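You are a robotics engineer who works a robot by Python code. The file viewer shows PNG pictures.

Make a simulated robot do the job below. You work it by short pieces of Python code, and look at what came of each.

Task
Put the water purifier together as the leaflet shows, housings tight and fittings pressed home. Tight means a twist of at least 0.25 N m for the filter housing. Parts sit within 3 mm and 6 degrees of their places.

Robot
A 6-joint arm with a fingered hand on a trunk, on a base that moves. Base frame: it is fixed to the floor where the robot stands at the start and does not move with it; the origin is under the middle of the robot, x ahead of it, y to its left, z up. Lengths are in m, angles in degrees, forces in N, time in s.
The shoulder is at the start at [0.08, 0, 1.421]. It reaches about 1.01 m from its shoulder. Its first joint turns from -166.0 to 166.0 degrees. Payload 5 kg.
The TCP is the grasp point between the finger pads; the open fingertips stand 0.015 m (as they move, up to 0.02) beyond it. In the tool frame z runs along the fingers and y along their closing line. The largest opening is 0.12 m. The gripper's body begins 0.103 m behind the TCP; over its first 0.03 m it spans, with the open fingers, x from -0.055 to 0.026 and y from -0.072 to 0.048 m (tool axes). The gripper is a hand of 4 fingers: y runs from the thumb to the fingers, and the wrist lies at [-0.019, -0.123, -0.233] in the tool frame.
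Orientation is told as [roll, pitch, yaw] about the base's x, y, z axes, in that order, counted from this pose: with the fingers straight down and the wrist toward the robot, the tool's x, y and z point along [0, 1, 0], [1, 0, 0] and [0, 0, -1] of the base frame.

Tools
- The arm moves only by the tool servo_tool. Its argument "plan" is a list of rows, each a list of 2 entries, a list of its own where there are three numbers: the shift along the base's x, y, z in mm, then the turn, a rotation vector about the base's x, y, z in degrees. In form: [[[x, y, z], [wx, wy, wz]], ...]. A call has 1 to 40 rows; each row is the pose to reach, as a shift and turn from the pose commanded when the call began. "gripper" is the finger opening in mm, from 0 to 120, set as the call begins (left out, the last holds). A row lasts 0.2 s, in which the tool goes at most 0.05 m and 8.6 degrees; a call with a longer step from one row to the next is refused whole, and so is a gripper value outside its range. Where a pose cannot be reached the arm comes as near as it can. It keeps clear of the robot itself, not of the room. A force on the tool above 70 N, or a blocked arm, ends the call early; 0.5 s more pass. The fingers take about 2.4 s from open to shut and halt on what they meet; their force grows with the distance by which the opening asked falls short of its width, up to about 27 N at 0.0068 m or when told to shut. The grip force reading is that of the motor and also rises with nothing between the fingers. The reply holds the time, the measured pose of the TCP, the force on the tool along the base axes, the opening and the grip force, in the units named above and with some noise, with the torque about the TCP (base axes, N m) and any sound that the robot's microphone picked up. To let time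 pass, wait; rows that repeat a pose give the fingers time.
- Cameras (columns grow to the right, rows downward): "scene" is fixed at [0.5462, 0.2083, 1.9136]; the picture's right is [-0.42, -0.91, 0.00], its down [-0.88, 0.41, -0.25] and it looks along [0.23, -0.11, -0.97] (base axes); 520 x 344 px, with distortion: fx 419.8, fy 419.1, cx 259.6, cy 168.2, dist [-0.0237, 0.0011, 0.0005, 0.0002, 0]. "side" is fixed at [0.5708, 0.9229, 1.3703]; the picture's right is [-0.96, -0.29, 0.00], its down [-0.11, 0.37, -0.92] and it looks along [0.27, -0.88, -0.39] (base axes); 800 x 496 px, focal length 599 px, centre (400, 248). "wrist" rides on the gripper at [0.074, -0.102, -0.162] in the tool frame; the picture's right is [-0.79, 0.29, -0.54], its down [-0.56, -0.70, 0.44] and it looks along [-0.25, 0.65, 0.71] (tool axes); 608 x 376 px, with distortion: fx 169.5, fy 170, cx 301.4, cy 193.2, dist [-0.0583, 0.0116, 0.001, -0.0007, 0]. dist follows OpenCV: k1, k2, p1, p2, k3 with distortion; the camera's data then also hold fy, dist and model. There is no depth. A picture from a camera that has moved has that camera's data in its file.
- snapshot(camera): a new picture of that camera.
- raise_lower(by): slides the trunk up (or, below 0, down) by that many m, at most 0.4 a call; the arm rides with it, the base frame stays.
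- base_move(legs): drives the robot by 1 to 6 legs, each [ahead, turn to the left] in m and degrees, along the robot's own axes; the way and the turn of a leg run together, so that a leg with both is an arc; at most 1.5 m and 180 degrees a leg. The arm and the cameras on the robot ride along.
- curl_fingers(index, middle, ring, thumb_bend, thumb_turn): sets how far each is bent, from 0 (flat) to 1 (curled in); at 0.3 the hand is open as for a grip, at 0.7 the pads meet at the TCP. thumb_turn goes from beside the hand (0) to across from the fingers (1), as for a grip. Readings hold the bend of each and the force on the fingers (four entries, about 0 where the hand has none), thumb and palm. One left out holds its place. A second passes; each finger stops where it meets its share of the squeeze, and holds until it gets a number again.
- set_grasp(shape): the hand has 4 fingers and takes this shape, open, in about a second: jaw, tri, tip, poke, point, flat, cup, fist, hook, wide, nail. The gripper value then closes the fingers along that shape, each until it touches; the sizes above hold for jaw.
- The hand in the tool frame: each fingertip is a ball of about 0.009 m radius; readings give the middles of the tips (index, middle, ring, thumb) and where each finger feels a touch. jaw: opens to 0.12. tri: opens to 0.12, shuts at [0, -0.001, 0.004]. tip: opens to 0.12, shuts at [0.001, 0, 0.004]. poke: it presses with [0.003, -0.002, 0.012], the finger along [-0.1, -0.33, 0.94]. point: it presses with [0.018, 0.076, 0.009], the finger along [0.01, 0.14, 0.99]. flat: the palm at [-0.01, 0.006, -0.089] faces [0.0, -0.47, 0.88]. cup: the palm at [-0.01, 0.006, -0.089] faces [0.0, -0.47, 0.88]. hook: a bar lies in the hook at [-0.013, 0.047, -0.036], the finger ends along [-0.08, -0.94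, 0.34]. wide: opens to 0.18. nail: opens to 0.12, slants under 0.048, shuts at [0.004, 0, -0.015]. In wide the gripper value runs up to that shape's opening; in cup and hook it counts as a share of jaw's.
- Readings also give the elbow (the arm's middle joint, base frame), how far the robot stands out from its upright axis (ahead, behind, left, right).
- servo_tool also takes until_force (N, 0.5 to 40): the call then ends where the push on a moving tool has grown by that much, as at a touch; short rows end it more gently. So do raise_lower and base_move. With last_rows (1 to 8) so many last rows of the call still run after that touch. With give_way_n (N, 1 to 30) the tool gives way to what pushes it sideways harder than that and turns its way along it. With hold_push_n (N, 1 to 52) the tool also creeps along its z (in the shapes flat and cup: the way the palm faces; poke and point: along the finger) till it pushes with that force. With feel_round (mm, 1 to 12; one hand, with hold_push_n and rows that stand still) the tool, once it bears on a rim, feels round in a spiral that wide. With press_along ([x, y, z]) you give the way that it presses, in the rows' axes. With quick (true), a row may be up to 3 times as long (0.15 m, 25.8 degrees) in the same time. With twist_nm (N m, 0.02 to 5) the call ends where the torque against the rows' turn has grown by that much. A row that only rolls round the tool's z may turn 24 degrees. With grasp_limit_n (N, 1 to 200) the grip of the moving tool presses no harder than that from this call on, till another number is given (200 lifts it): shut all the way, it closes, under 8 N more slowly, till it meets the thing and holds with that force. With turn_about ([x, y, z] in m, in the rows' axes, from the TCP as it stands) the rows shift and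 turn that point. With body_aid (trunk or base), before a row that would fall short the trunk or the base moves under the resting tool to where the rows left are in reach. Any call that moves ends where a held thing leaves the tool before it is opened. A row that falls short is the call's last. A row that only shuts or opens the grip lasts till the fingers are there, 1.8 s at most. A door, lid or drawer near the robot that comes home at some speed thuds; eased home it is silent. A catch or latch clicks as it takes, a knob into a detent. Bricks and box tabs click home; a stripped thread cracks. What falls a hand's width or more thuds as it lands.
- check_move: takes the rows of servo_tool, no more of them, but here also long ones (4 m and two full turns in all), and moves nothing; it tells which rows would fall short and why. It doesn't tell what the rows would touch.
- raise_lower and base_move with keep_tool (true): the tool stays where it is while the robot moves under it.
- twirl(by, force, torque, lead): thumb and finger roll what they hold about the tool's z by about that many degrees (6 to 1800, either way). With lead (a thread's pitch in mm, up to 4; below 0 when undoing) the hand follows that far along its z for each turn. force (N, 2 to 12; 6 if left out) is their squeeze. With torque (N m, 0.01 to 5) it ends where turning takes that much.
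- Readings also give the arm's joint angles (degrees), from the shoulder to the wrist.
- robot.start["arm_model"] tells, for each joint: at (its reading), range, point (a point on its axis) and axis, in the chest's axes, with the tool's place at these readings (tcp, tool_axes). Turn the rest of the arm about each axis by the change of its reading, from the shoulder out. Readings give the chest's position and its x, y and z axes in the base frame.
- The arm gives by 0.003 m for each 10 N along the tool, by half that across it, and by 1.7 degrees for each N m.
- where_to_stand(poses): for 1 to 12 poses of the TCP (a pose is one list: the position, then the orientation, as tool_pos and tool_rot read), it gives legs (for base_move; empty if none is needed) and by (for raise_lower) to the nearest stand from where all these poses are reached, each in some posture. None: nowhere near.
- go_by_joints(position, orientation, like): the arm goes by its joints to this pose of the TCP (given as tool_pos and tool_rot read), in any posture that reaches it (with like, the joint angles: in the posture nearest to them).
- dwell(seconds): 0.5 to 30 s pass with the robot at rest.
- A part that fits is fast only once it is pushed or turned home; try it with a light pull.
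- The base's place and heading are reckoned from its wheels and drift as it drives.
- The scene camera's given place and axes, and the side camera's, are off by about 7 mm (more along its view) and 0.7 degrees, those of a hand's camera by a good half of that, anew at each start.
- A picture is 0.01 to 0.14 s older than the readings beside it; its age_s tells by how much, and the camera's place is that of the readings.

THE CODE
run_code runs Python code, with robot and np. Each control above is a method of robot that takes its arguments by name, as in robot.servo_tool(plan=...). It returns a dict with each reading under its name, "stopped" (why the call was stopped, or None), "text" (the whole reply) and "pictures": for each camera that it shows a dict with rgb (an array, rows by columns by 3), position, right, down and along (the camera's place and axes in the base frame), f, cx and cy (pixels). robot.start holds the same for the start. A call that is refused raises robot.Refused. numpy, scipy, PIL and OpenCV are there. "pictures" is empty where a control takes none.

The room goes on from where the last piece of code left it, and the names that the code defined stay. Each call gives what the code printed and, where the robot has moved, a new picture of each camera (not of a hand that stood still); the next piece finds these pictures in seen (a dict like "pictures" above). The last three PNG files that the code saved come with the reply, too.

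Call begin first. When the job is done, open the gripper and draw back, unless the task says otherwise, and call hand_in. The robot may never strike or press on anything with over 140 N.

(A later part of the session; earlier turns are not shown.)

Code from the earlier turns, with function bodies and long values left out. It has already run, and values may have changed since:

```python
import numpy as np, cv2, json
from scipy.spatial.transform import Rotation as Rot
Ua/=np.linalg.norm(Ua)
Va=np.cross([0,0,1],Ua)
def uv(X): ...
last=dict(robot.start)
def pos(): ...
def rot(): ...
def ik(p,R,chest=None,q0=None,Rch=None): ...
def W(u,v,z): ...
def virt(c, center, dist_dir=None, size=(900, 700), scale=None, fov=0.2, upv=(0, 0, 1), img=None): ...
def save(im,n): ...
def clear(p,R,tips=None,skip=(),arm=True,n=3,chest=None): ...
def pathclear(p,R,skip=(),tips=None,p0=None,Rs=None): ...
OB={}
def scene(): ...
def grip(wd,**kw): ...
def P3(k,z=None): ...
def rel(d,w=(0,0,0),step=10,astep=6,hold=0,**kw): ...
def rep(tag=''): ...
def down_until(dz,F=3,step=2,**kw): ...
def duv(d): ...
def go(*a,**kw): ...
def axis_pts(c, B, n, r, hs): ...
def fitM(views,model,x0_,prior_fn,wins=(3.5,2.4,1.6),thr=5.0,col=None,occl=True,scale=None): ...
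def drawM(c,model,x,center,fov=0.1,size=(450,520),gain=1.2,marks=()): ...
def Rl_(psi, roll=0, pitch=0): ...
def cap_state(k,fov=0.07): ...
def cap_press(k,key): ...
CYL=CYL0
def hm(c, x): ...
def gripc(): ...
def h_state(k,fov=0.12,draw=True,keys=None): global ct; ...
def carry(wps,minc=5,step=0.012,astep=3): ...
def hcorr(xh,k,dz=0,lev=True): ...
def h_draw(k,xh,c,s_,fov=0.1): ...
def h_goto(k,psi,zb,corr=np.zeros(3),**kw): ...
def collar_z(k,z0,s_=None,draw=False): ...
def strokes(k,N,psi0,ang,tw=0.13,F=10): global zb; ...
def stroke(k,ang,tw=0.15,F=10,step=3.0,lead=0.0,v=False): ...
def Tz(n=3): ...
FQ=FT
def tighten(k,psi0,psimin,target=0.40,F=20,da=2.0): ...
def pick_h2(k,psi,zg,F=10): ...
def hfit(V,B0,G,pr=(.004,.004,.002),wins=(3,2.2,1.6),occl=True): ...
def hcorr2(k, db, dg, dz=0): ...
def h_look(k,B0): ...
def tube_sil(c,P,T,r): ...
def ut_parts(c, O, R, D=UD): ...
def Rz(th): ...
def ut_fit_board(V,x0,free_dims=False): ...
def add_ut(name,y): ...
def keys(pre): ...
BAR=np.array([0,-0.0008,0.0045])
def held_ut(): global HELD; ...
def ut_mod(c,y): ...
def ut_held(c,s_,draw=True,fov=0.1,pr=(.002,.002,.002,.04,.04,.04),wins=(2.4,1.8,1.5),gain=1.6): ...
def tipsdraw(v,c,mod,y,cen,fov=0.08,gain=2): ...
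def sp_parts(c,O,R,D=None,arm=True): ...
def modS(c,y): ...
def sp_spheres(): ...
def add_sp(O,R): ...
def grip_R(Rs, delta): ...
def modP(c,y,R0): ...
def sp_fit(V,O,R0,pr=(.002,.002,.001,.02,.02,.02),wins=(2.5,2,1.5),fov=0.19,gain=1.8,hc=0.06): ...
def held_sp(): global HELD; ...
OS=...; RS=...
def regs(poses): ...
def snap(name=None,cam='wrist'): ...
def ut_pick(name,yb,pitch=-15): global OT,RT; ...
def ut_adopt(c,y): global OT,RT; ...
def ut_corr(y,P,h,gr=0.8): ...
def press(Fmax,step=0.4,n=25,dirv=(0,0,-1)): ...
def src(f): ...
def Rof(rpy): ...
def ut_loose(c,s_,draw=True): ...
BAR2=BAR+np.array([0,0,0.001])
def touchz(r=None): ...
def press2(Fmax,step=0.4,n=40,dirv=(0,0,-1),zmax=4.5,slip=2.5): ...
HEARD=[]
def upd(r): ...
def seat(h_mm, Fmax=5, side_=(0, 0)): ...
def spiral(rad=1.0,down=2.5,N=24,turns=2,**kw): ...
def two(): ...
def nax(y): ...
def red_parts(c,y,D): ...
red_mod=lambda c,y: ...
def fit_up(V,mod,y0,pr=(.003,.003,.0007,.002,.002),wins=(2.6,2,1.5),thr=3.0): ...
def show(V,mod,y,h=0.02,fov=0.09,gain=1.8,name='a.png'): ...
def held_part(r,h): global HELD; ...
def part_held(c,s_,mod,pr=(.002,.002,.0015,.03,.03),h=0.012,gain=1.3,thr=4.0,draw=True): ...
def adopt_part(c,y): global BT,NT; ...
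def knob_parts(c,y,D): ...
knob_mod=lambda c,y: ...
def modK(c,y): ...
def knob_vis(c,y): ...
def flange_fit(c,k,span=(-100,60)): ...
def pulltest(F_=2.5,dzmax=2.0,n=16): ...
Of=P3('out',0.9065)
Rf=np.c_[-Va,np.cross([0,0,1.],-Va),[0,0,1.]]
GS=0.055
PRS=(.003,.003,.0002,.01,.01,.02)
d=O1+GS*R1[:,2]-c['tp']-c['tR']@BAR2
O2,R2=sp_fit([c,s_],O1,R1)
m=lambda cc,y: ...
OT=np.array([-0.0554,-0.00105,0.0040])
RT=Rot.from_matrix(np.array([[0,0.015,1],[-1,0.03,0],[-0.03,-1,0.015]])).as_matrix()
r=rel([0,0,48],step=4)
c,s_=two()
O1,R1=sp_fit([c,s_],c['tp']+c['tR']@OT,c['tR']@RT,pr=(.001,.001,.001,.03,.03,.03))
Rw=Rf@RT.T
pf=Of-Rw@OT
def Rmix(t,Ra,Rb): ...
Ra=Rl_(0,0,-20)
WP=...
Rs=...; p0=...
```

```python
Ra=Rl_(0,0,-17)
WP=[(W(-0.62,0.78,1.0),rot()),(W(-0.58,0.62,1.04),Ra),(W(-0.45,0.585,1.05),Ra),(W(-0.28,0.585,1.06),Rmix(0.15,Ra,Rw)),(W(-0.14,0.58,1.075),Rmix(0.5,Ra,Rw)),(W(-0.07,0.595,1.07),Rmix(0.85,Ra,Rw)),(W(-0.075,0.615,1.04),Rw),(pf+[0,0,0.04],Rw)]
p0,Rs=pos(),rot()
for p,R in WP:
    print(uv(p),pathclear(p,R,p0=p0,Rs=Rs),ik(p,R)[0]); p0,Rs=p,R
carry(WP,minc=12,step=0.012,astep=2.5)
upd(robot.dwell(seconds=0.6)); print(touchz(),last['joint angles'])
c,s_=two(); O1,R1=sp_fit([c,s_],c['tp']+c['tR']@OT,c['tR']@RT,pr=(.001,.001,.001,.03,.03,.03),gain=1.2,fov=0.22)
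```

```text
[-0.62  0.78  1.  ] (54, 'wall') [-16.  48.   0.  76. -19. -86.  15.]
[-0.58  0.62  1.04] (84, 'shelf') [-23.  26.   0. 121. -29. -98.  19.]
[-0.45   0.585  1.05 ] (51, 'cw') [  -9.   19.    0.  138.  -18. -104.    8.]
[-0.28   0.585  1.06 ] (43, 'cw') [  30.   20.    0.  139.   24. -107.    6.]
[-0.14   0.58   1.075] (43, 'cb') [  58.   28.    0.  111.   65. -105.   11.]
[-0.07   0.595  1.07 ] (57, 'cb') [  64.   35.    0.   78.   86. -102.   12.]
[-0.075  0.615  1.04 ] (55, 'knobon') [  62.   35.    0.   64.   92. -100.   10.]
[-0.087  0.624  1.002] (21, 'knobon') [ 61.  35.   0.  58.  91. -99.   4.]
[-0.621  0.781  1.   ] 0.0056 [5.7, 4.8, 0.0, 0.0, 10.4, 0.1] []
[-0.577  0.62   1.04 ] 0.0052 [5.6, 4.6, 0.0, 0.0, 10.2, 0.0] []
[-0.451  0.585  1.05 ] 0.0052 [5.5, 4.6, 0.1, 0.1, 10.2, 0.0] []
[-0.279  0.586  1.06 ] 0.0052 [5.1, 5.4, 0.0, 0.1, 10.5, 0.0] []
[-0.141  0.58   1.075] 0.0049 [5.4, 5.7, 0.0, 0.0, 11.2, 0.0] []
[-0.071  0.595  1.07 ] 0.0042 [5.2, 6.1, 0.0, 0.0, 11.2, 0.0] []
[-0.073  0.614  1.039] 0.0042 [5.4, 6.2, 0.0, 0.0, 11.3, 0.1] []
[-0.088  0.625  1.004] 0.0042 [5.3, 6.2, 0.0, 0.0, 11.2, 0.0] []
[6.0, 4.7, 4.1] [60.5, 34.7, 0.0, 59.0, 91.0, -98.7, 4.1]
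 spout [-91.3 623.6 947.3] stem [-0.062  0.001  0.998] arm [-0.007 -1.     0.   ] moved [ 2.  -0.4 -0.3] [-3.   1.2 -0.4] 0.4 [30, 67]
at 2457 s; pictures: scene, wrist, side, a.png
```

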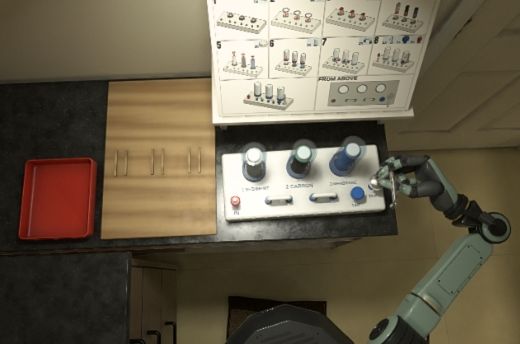

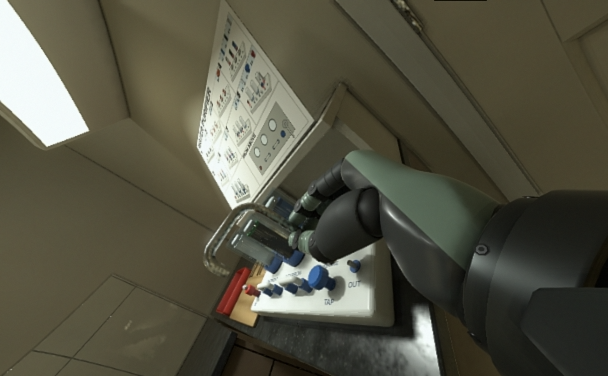

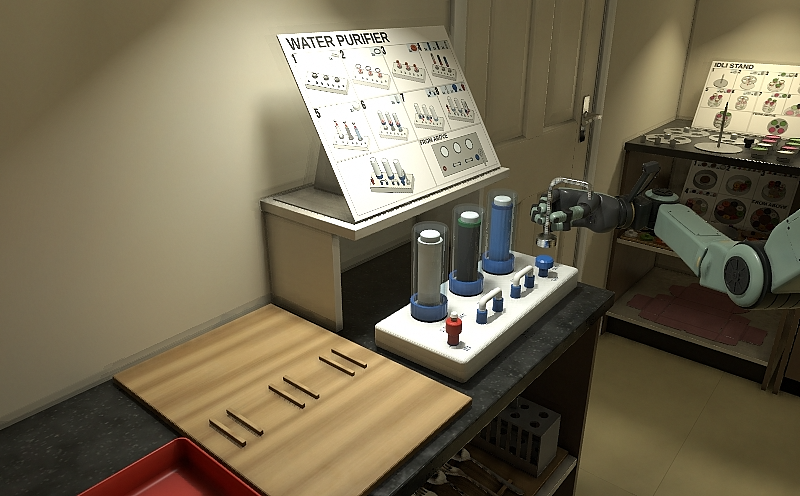

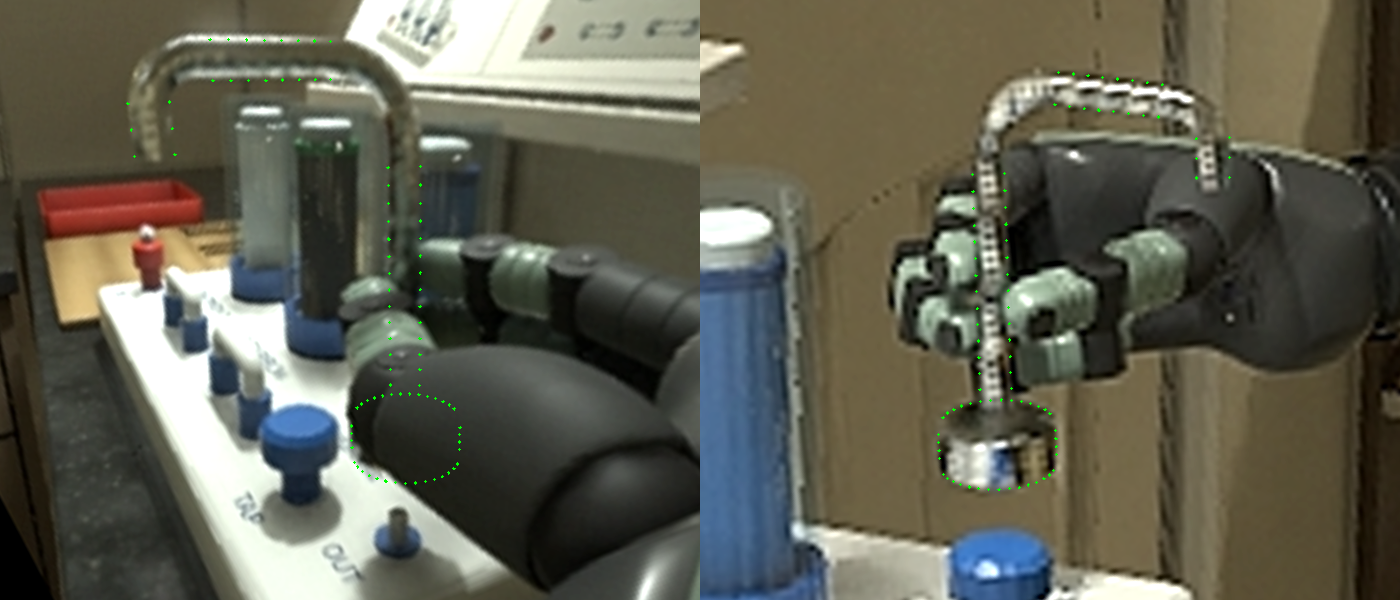

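```python
import re
def touchpts(r):
    l=[x for x in r['text'].split('\n') if x.startswith('touch')][0]
    return np.array([[float(t) for t in m.split(',')] for m in re.findall(r'\[([-\d., e]+)\]',l)])
TP=[];TT=[]
for i in range(16):
    r=upd(robot.dwell(seconds=0.5)); TP.append(touchpts(r)); TT.append(np.array(r['fingertips'])[[0,1,3]])
TPm=np.mean(TP,0)*1000; TTm=np.mean(TT,0)*1000; print(TPm.round(2)); print(TTm.round(2))
def three():
    c,s_=two(); sc=scene(); sc['tp'],sc['tR']=c['tp'],c['tR']; return c,s_,sc
c,s_,sc=three()
for V in ([c,s_],[s_,sc],[c,s_,sc]):
    O2,R2=sp_fit(V,O1,R1,pr=(.002,.002,.001,.04,.04,.04),gain=1.3,fov=0.2,wins=(2,1.6,1.4)); print('    in tool',(c['tR'].T@(O2-c['tp'])*1000).round(1),(c['tR'].T@R2[:,2]).round(3),(c['tR'].T@R2[:,0]).round(3))
```

```text
[[ 10.91   3.81   5.94]
 [-10.84   4.06   4.98]
 [  0.67  -6.03   5.  ]]
[[ 10.97  11.35   5.43]
 [-11.01  11.2    5.6 ]
 [  0.76 -12.88   3.34]]
 spout [-90.9 623.  947.4] stem [-0.061  0.005  0.998] arm [-0.018 -1.     0.004] moved [ 0.4 -0.6  0.1] [ 0.1  0.2 -0.6] 0.39 [33, 73]
    in tool [-55.6  -2.    1.5] [0.998 0.003 0.07 ] [ 0.004 -1.    -0.012]
 spout [-86.8 623.5 947.2] stem [-0.111 -0.003  0.994] arm [ 0.013 -1.    -0.001] moved [ 4.5 -0.1 -0.1] [-2.7  1.   1.2] 0.42 [70, 55]
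    in tool [-55.7  -1.4  -2.5] [ 0.993 -0.006  0.12 ] [-0.001 -0.999 -0.043]
 spout [-87.3 623.  946.9] stem [-0.104  0.005  0.995] arm [ 0.004 -1.     0.005] moved [ 4.  -0.6 -0.4] [-2.1  1.1  0.6] 0.44 [33, 72, 52]
    in tool [-56.   -1.9  -2.1] [0.994 0.001 0.112] [ 0.005 -0.999 -0.034]
at 2465 s; pictures: scene, wrist, side
```

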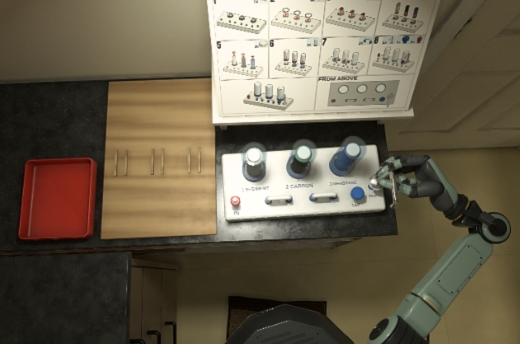

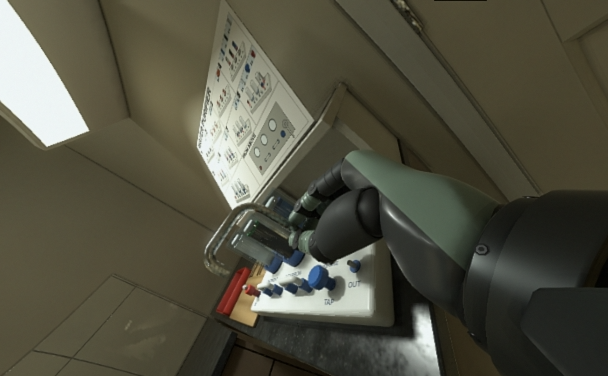

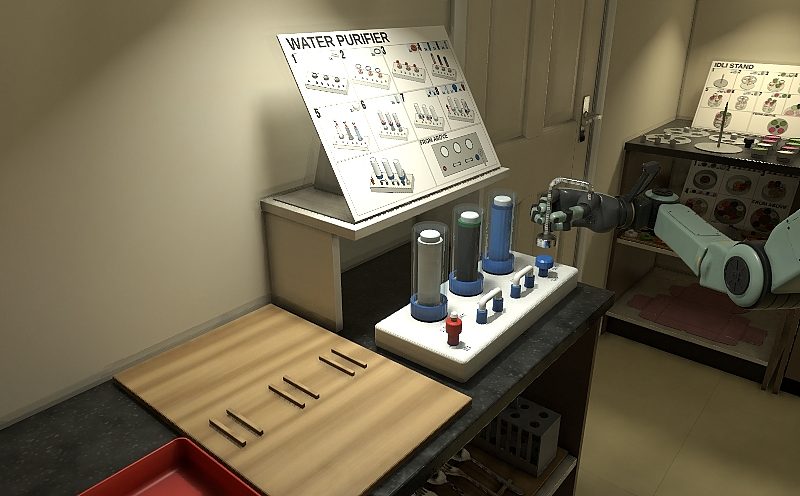

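```python
def mkRT(stem,arm):
    n=np.array(stem,float); n/=np.linalg.norm(n); a=np.array(arm,float); a-=(a@n)*n; a/=np.linalg.norm(a); return np.c_[a,np.cross(n,a),n]
OT=np.array([-0.0557,-0.0014,0.0008]); RT=mkRT([1,0.0,0.083],[0,-1,-0.025]); held_sp()
Rw=Rf@RT.T; pf=Of-Rw@OT
carry([(pf+[0,0,0.025],Rw)],minc=4,step=0.003,astep=0.8)
upd(robot.dwell(seconds=0.6))
c,s_,sc=three(); O0=c['tp']+c['tR']@OT; Rp=c['tR']@RT; print('pred',duv(O0-Of),duv(Rp[:,2])/1000)
for V in ([c,s_],[s_,sc],[c,s_,sc]):
    O2,R2=sp_fit(V,O0,Rp,pr=(.002,.002,.001,.03,.03,.03),gain=1.3,fov=0.2,wins=(2,1.6,1.4)); print('    in tool',(c['tR'].T@(O2-c['tp'])*1000).round(1),(c['tR'].T@R2[:,2]).round(3),(c['tR'].T@R2[:,0]).round(3))
m=lambda cc,y:modP(cc,y,Rp)
save(np.hstack([drawM(v,m,np.r_[O0,0,0,0],O0+[0,0,0.05]-0.02*Va,fov=0.22,size=(520,620),gain=1.3,marks=[(np.r_[OB['out'][:3],0,0],0.0085)]) for v in (c,s_,sc)]),'a.png')
```

```text
[-0.088  0.624  0.985] 0.0041 [5.0, 6.1, 0.0, 0.0, 10.9, 0.1] []
pred [-1.8 -0.9 22.3] [0.0027 0.0017 1.    ]
 spout [-95.4 623.8 930. ] stem [ 0.021 -0.013  1.   ] arm [-0.002 -1.    -0.013] moved [-1.5  1.3  1.2] [ 0.6 -1.1 -0.3] 0.3 [28, 68]
    in tool [-54.6  -0.1   2.4] [ 0.998 -0.014  0.065] [-0.013 -1.    -0.02 ]
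 spout [-90.8 625.8 928.8] stem [ 0.012 -0.016  1.   ] arm [-0.002 -1.    -0.016] moved [ 3.1  3.4 -0.1] [ 0.1 -1.1 -0.3] 0.35 [67, 36]
    in tool [-55.5   2.1  -2.3] [ 0.997 -0.017  0.074] [-0.016 -1.    -0.022]
 spout [-93.6 624.3 930.1] stem [ 0.001 -0.016  1.   ] arm [ 0.001 -1.    -0.016] moved [0.4 1.8 1.3] [-0.5 -0.9 -0.1] 0.41 [32, 71, 46]
    in tool [-54.3   0.4   0.6] [ 0.996 -0.018  0.084] [-0.016 -1.    -0.024]
at 2467 s; pictures: scene, wrist, side, a.png
```

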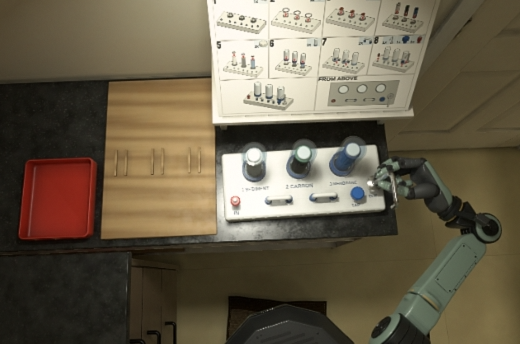

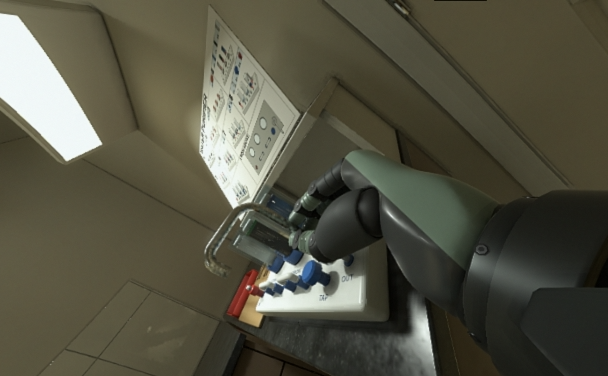

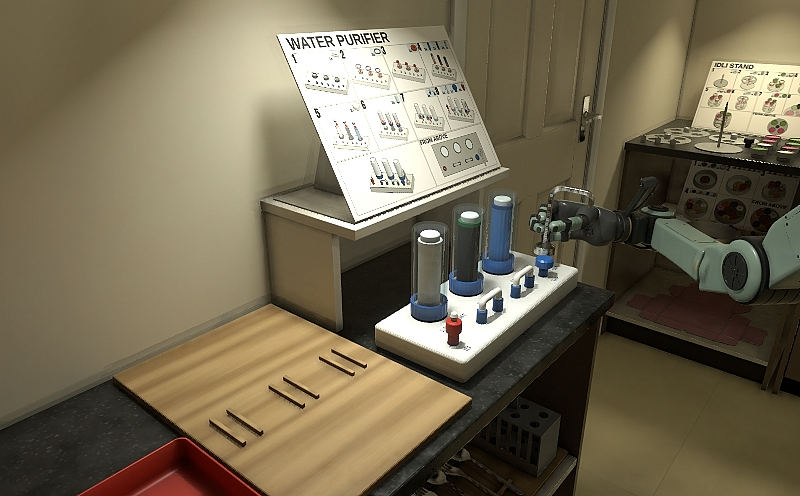

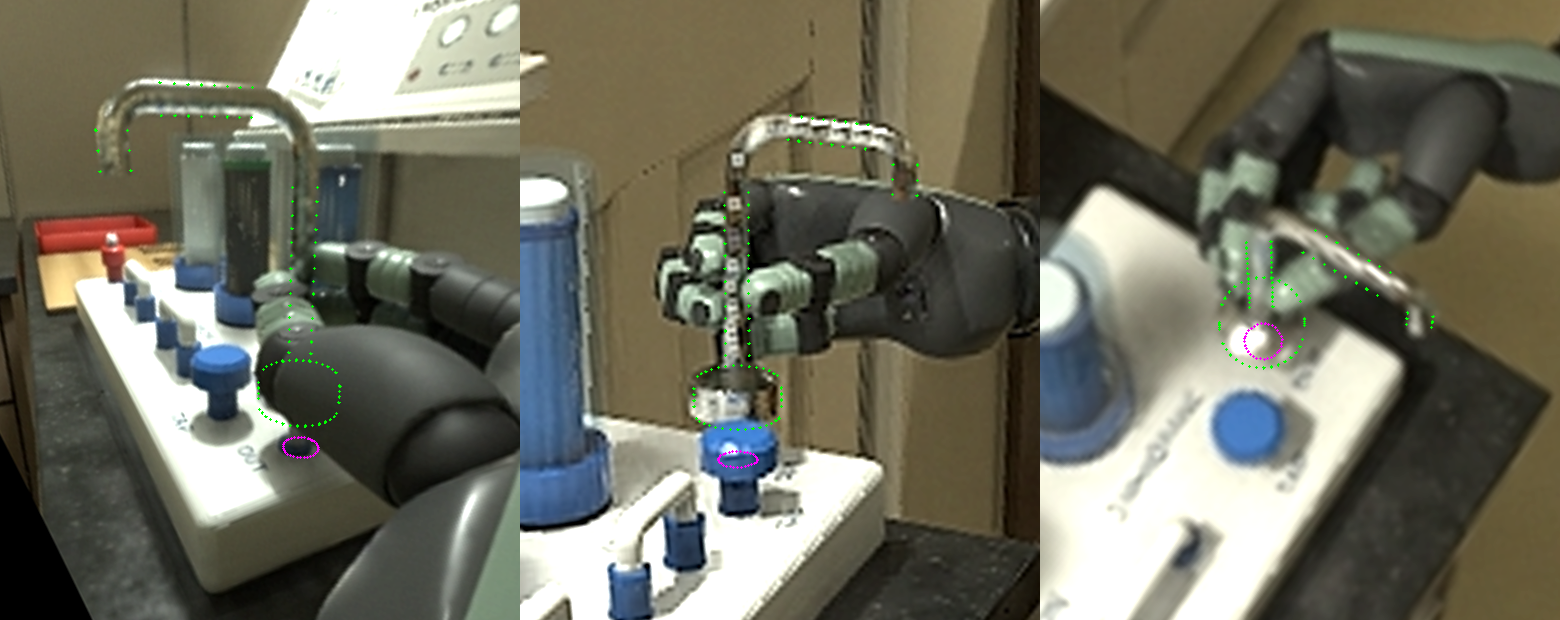

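```python
def latfit(v,B,r_,hs,thr=4,n=np.array([0,0,1.]),sides=(1,1)):
    w=B-v['position']; w[2]=0; w/=np.linalg.norm(w); rg=np.array([w[1],-w[0],0])
    m=lambda cc,y: axis_pts(cc,B+y[0]*rg,n,r_+y[1],np.array(hs))
    x,e,nn=fitM([v],m,[0,0],lambda y:np.array([y[0]/0.004,y[1]/0.001]),wins=(2.4,1.8,1.5),thr=thr,scale=[.001,.001])
    return x[0]*1000,x[1]*1000,e,nn,np.round([rg@Ua,rg@Va],2)
def spmeas():
    c,s_,sc=three(); O0=c['tp']+c['tR']@OT; Rp=c['tR']@RT; h=O0[2]-Of[2]
    print('pred',duv(O0-Of),duv(Rp[:,2])/1000)
    B=Of.copy(); K0=P3('tap',0.9065)
    for nm,v in (('side',s_),('wrist',c)):
        print(nm,'knob head',latfit(v,K0,0.0153,np.linspace(0.020,0.029,8)))
        print(nm,'knob stem',latfit(v,K0,0.008,np.linspace(0.003,0.009,6)))
        if nm=='side':
            print(nm,'foot',latfit(v,B,0.0189,h+np.linspace(0.003,0.012,8)))
            print(nm,'stem lo',latfit(v,B,0.005,h+np.linspace(0.022,0.032,8)))
        print(nm,'stem hi',latfit(v,B,0.005,h+np.linspace(0.075,0.092,10)),'\n       top',latfit(v,B,0.005,h+np.linspace(0.095,0.112,10)))
    print('flange',flange_fit(c,'out',span=(-100,70))[:3])
    return c,s_,sc
c,s_,sc=spmeas()
save(np.hstack([virt(v,Of+[0,0,0.03],size=(520,620),fov=0.12)['rgb'] for v in (c,s_,sc)]),'a.png')
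```

```text
pred [-1.8 -0.9 22.3] [0.0027 0.0017 1.    ]
side knob head (np.float64(0.46218588926278364), np.float64(0.4125198182481407), 0.13, [16], array([ 0.4 , -0.92]))
side knob stem (np.float64(0.189796671969855), np.float64(-0.19109326575667437), 0.07, [12], array([ 0.4 , -0.92]))
side foot (np.float64(0.021958374207162668), np.float64(-1.613766852069795), 0.04, [13], array([ 0.4 , -0.92]))
side stem lo (np.float64(-2.5904019111336014), np.float64(-1.6212834006678734), 0.14, [16], array([ 0.4 , -0.92]))
side stem hi (np.float64(-0.008208280335936508), np.float64(0.2446185419046577), 0.15, [18], array([ 0.4 , -0.92])) 
       top (np.float64(-1.0836028218514167), np.float64(-2.0899158128407986), 0.24, [17], array([ 0.4 , -0.92]))
wrist knob head (np.float64(-2.821532427797965), np.float64(0.10449630868573499), 0.33, [8], array([0.38, 0.93]))
wrist knob stem (np.float64(-1.7213113402731557), np.float64(-0.2037869450104288), 0.1, [12], array([0.38, 0.93]))
wrist stem hi (np.float64(-1.5623955550448618), np.float64(-0.21843260005474346), 0.1, [20], array([0.53, 0.85])) 
       top (np.float64(-1.0153628815997855), np.float64(0.1430795889448078), 0.13, [20], array([0.53, 0.85]))
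flange (array([0., 0.]), 0.0, [0])
at 2467 s; pictures: a.png
```

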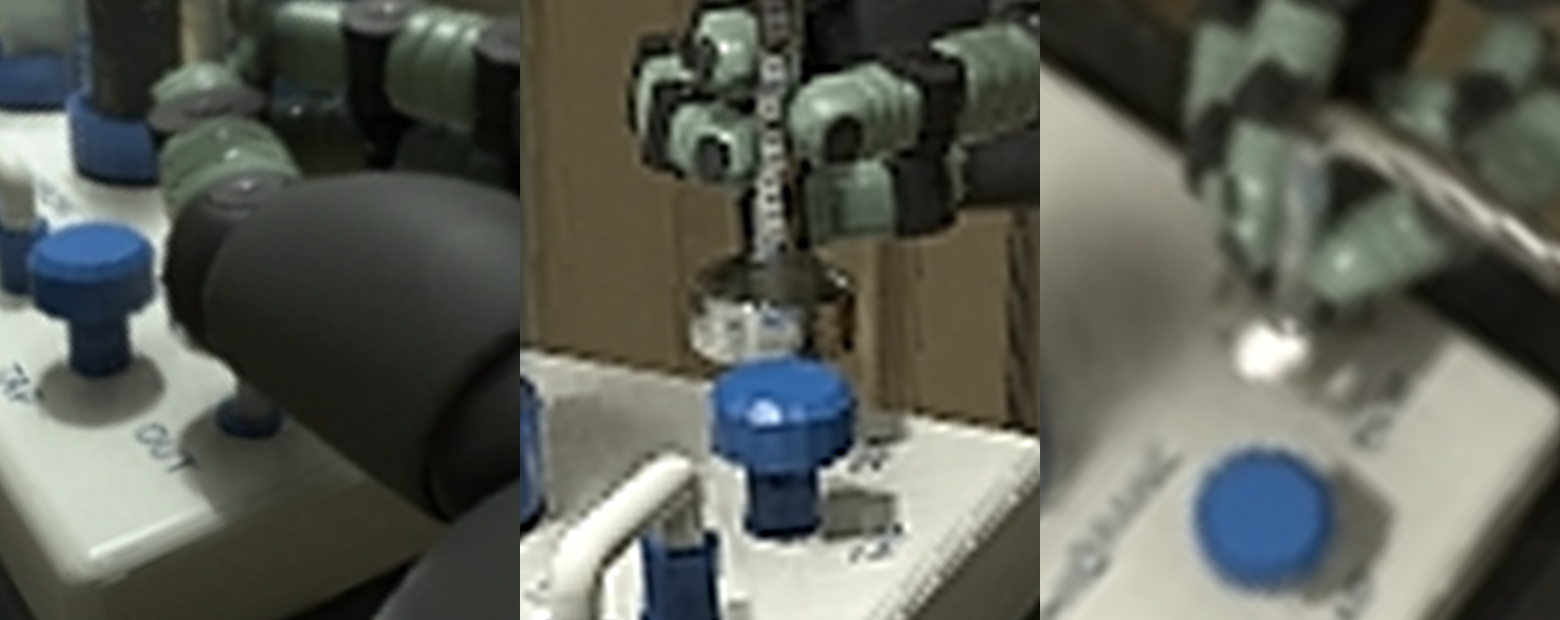

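```python
zt=pos()[2]-0.023
r=rel(1.7*Ua-1.0*Va+np.array([0,0,-7.0]),step=1,hold=3,until_force=2.5); print(r['stopped'],(pos()[2]-zt)*1000)
c,s_,sc=spmeas()
save(np.hstack([virt(v,Of+[0,0,0.03],size=(520,620),fov=0.12)['rgb'] for v in (c,s_,sc)]),'a.png')
F0=FQ()
```

```text
None 15.40000000000008
pred [ 0.8 -1.  15.7] [0.0027 0.0017 1.    ]
side knob head (np.float64(0.4840341385262122), np.float64(0.3479907452927256), 0.13, [16], array([ 0.4 , -0.92]))
side knob stem (np.float64(0.189796671969855), np.float64(-0.19109326575667437), 0.07, [12], array([ 0.4 , -0.92]))
side foot (np.float64(-0.9229691762549961), np.float64(0.2716817500550955), 0.08, [15], array([ 0.4 , -0.92]))
side stem lo (np.float64(-1.7584751013082496), np.float64(-1.7825618532817558), 0.11, [15], array([ 0.4 , -0.92]))
side stem hi (np.float64(-0.9833452304128061), np.float64(-1.3362964983712244), 0.26, [19], array([ 0.4 , -0.92])) 
       top (np.float64(0.13900660259827557), np.float64(-2.3958241326560414), 0.32, [15], array([ 0.4 , -0.92]))
wrist knob head (np.float64(-0.5327482341685567), np.float64(0.03231442958337392), 0.15, [6], array([0.37, 0.93]))
wrist knob stem (np.float64(-0.8705940895490762), np.float64(-0.19305557140190038), 0.09, [12], array([0.37, 0.93]))
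wrist stem hi (np.float64(-0.20930020092577237), np.float64(-0.21908497198249696), 0.13, [17], array([0.53, 0.85])) 
       top (np.float64(0.24801864831344678), np.float64(0.12501653994907158), 0.1, [20], array([0.53, 0.85]))
flange (array([0., 0.]), 0.0, [0])
F uvz [ 0.18  0.23 -1.31] T [0.05 0.01 0.  ] pos [265.6  20.8  72.7] psi -1.2 [94.9, 0.1] ff [4.8, 6.2, 0.0, 0.0, 10.9] []
at 2470 s; pictures: scene, wrist, side, a.png
```

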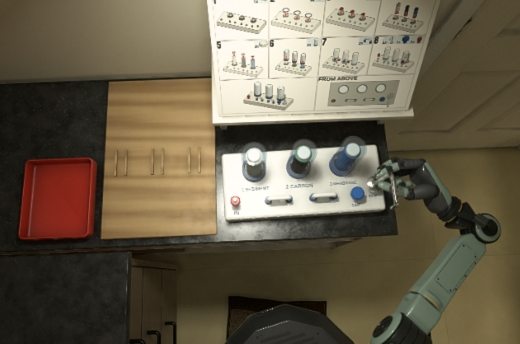

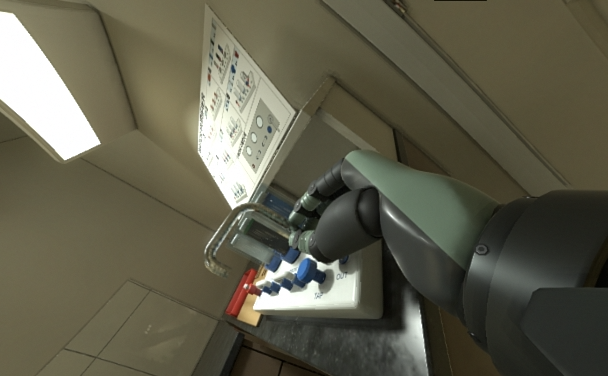

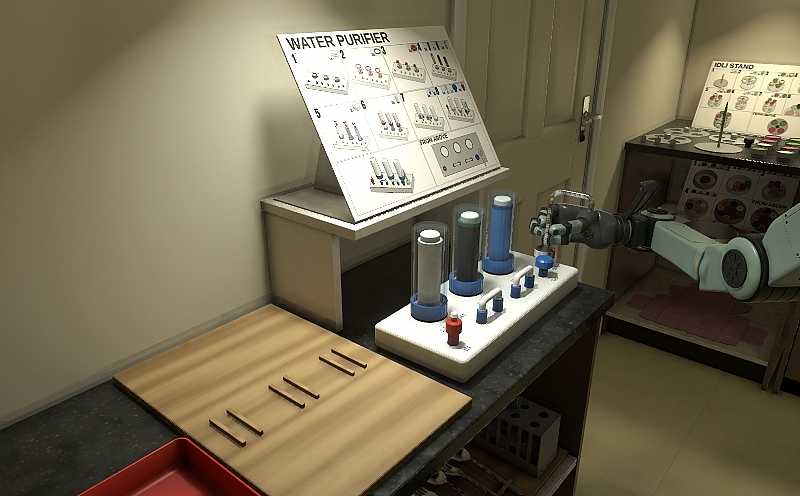

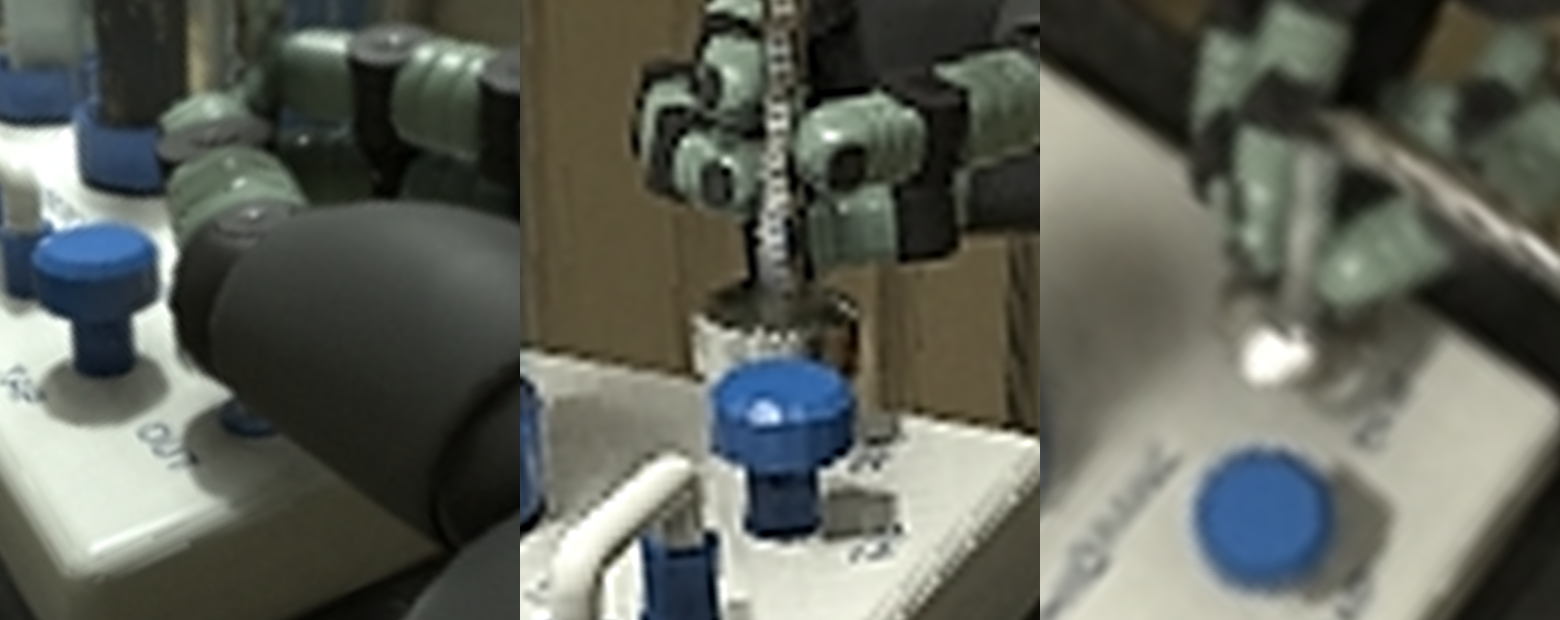

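```python
rel(0.5*Ua-0.9*Va+np.array([0,0,-1.5]),step=0.5,hold=3)
h=(pos()[2]-zt)*1000; print(h,duv(pos()+rot()@OT-Of))
ok=seat(h,Fmax=4); print(ok); FQ(); print('height',(pos()[2]-zt)*1000,duv(pos()+rot()@OT-Of),touchz())
c,s_,sc=three()
save(np.hstack([virt(v,Of+[0,0,0.03],size=(520,620),fov=0.12)['rgb'] for v in (c,s_,sc)]),'a.png')
```

```text
15.300000000000091 [ 0.2 -3.2 15.7]
None [0.1, 1.2, -0.5] height now 0.1
0 0.1 [0.9, -0.2, -0.97] [6.2, 5.3, 5.5]
1 0.0 [0.49, -0.1, -0.97] [6.2, 4.8, 5.3]
2 0.1 [-0.02, 0.08, -0.6] [5.9, 4.4, 5.6]
3 -0.2 [0.0, 0.03, -0.8] [6.2, 4.6, 4.8]
4 0.2 [-0.12, -0.02, 0.29] [5.7, 4.9, 4.6]
5 0.0 [0.15, 0.77, 1.63] [5.3, 4.7, 4.8]
   >>> heard: snap 2481.7
6 0.2 [1.87, 0.81, 2.76] [6.1, 5.7, 5.2]
True
F uvz [-1.72  2.64  2.77] T [ 0.01 -0.03 -0.04] pos [266.   20.7  57.5] psi -1.3 [95.0, 0.0] ff [4.9, 6.8, 0.1, 0.0, 8.8] []
height 0.200000000000089 [ 0.3 -0.9  0.6] [5.2, 5.6, 5.1]
at 2482 s; pictures: scene, wrist, side, a.png
```

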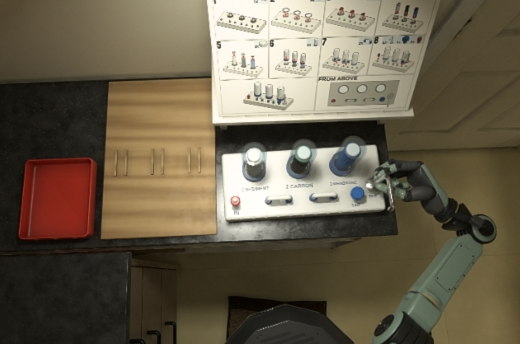

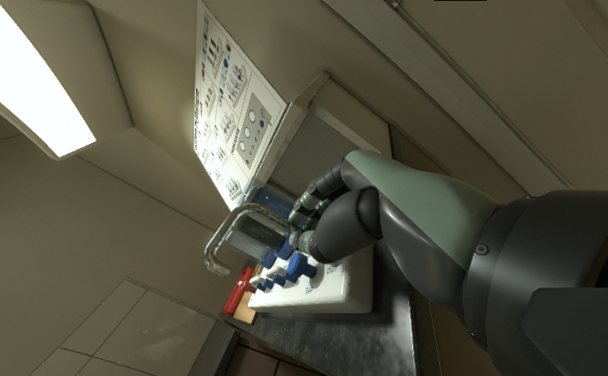

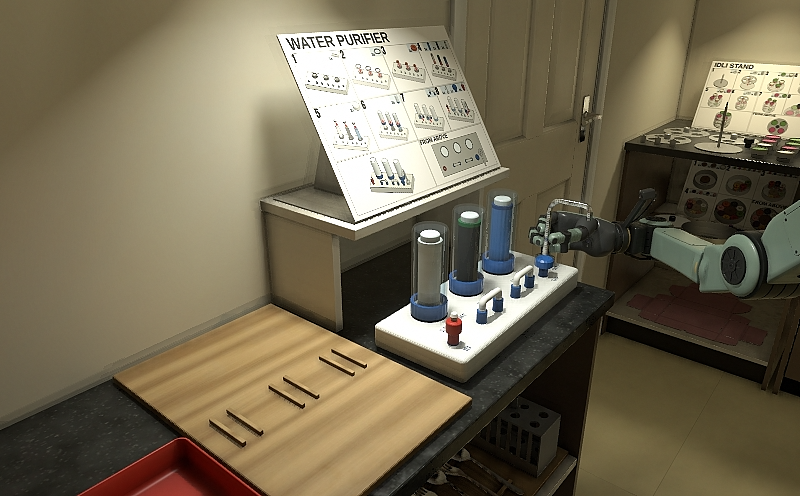

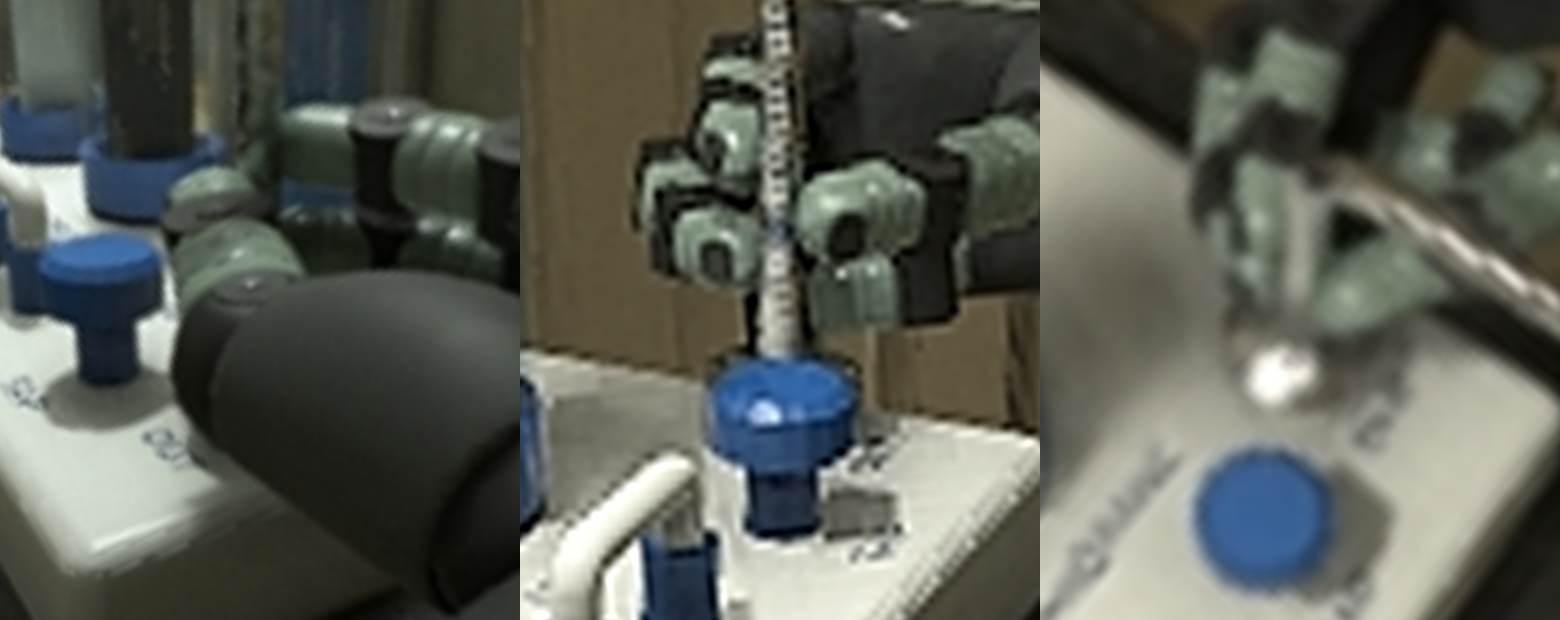

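```python
pulltest(F_=3.2,dzmax=2.0,n=18)
rel([0,0,-1.5],step=0.75,hold=1); FQ()
grip(16); grip(28); rep(); HELD=[]
r=rel(rot()@np.array([0,0,-45.]),step=4,until_force=2); print(r['stopped'],uv(pos()))
add_sp(Of,Rf)
r=rel(Ua*10+np.array([0,0,25.]),step=5,until_force=3,hold=2); print(r['stopped'],uv(pos()))
c,s_,sc=three()
for V in ([c,s_],[c,s_,sc]): O2,R2=sp_fit(V,Of,Rf,pr=(.002,.002,.002,.05,.05,.05),gain=1.3,fov=0.22,wins=(2.4,1.8,1.4))
m=lambda cc,y:modP(cc,y,Rf)
save(np.hstack([drawM(v,m,np.r_[Of,0,0,0],Of+[0,0,0.06]-0.02*Va,fov=0.2,size=(520,620),gain=1.3) for v in (c,s_,sc)]),'a.png')
print(HEARD)
```

```text
0.5 0.0 2.43 | 1.0 -0.9 0.08 | 1.5 -0.9 0.28 | 2.0 -0.9 0.4 | 2.5 -0.9 0.4 | 3.0 -0.6 -1.16 | 3.5 -0.5 -2.08 | 4.0 1.3 -4.19 | 
F uvz [-0.15  2.88 -2.76] T [0.01 0.02 0.  ] pos [266.4  21.2  58.6] psi -1.3 [95.0, 0.2] ff [6.4, 6.2, 0.0, 0.0, 9.0] []
 uvz [-0.085, 0.622, 0.963] psi -1.2 rp [95.0, 0.1] F [0.2, -0.11, -0.04] T [0.02, 0.0, 0.01] w 0.0304 g 0.1 ff [0.0, 0.0, 0.0, 0.1, 0.0, 0.0] []
None [-0.04   0.622  0.958]
None [-0.03   0.621  0.984]
 spout [-95.3 622.  904.8] stem [0.036 0.007 0.999] arm [-0.025 -1.     0.008] moved [-3.1 -1.3 -1.7] [ 2.1 -0.4 -1.5] 0.43 [33, 74]
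 spout [-92.3 623.  905. ] stem [-0.    -0.001  1.   ] arm [-0.007 -1.    -0.001] moved [-0.1 -0.4 -1.5] [-0.  -0.1 -0.4] 0.25 [31, 70, 56]
[(2281.6, 'heard: snap'), (2331.2, 'heard: snap'), (2388.9, 'heard: snap'), (2481.7, 'heard: snap')]
at 2496 s; pictures: scene, wrist, side, a.png
```

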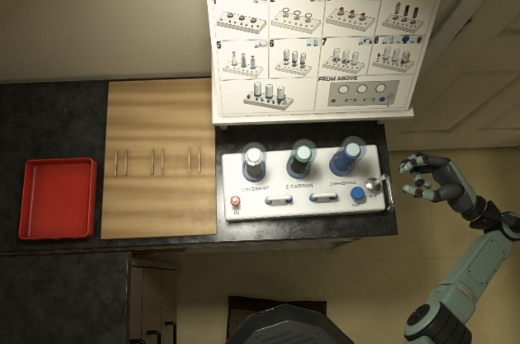

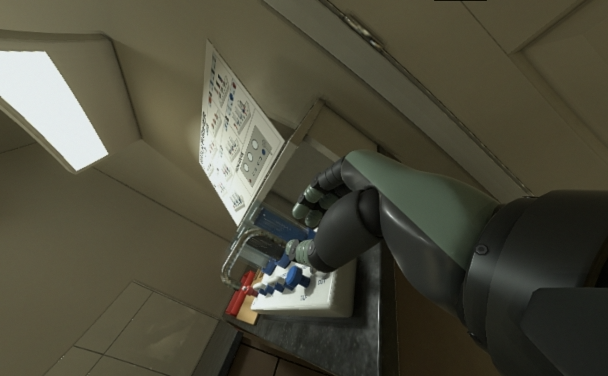

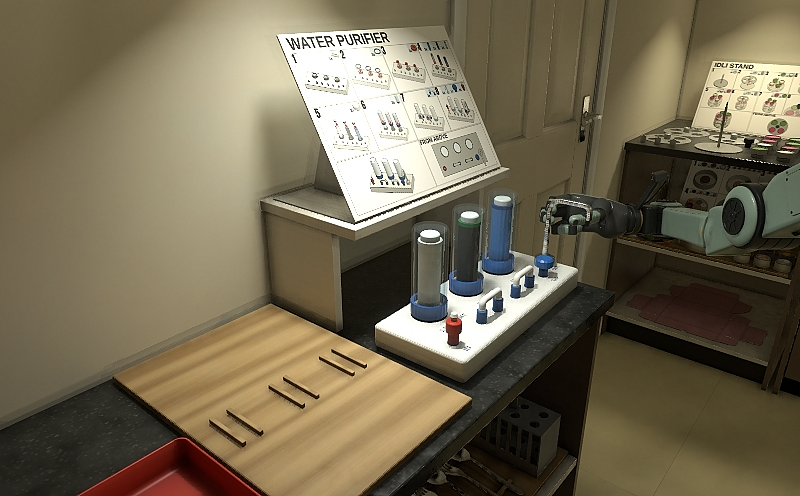

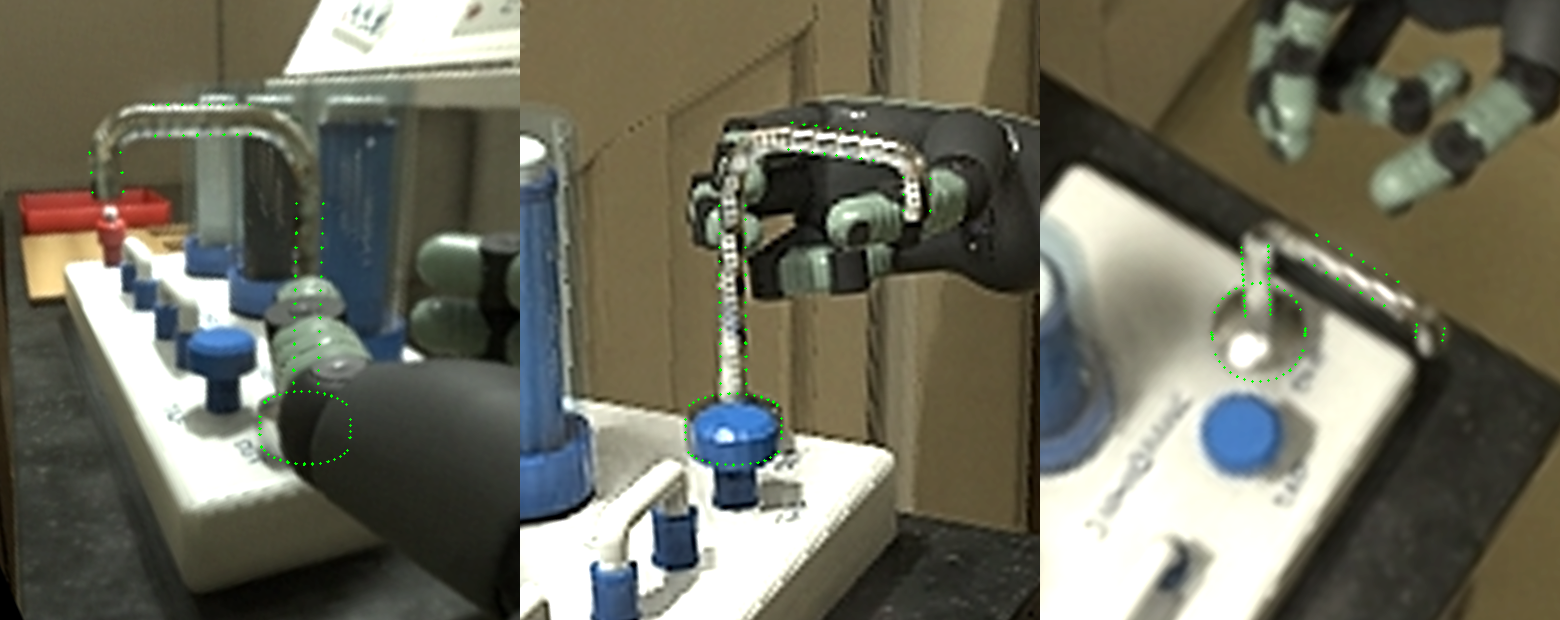

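```python
Rw2=rot()
go(W(0.0,0.61,1.03),Rw2,step=0.01,gripper=50)
go(W(0.0,0.53,1.12),Rmix(0.7,Rl_(0,0,-17),Rw2),step=0.012,astep=2.5,hold=2)
c,s_,sc=three()
Cn=W(-0.26,0.64,0.96)
save(np.vstack([virt(s_,Cn,size=(1200,640),fov=0.48)['rgb'],virt(c,W(-0.2,0.64,0.97),size=(1200,640),fov=0.42)['rgb']]),'a.png')
st=robot.start['pictures']
save(np.vstack([np.hstack([st['side']['rgb'],s_['rgb']]),np.hstack([cv2.resize(st['scene']['rgb'],(800,529)),cv2.resize(sc['rgb'],(800,529))])]),'b.png')
save(cv2.resize(sc['rgb'][125:240,210:410],None,fx=6,fy=6,interpolation=cv2.INTER_CUBIC),'c.png')
print(HEARD,last['width'],clear(pos(),rot()))
```

```text
go [0.   0.61 1.03] psi -1.3 err [ 0.2 -0.4 -0.2] clr (48, 'sp_s12') stop None
go [-0.    0.53  1.12] psi -4.0 err [0.4 0.3 0.2] clr (74, 'sp_a24') stop None
[(2281.6, 'heard: snap'), (2331.2, 'heard: snap'), (2388.9, 'heard: snap'), (2481.7, 'heard: snap')] 0.0498 ([(105, 'sp_a24'), (105, 'sp_a25'), (105, 'sp_a26')], ([73.0, 41.0, 0.0, 83.0, 86.0, -111.0, 12.0], 0.0))
at 2501 s; pictures: scene, wrist, side, a.png, b.png, c.png
```

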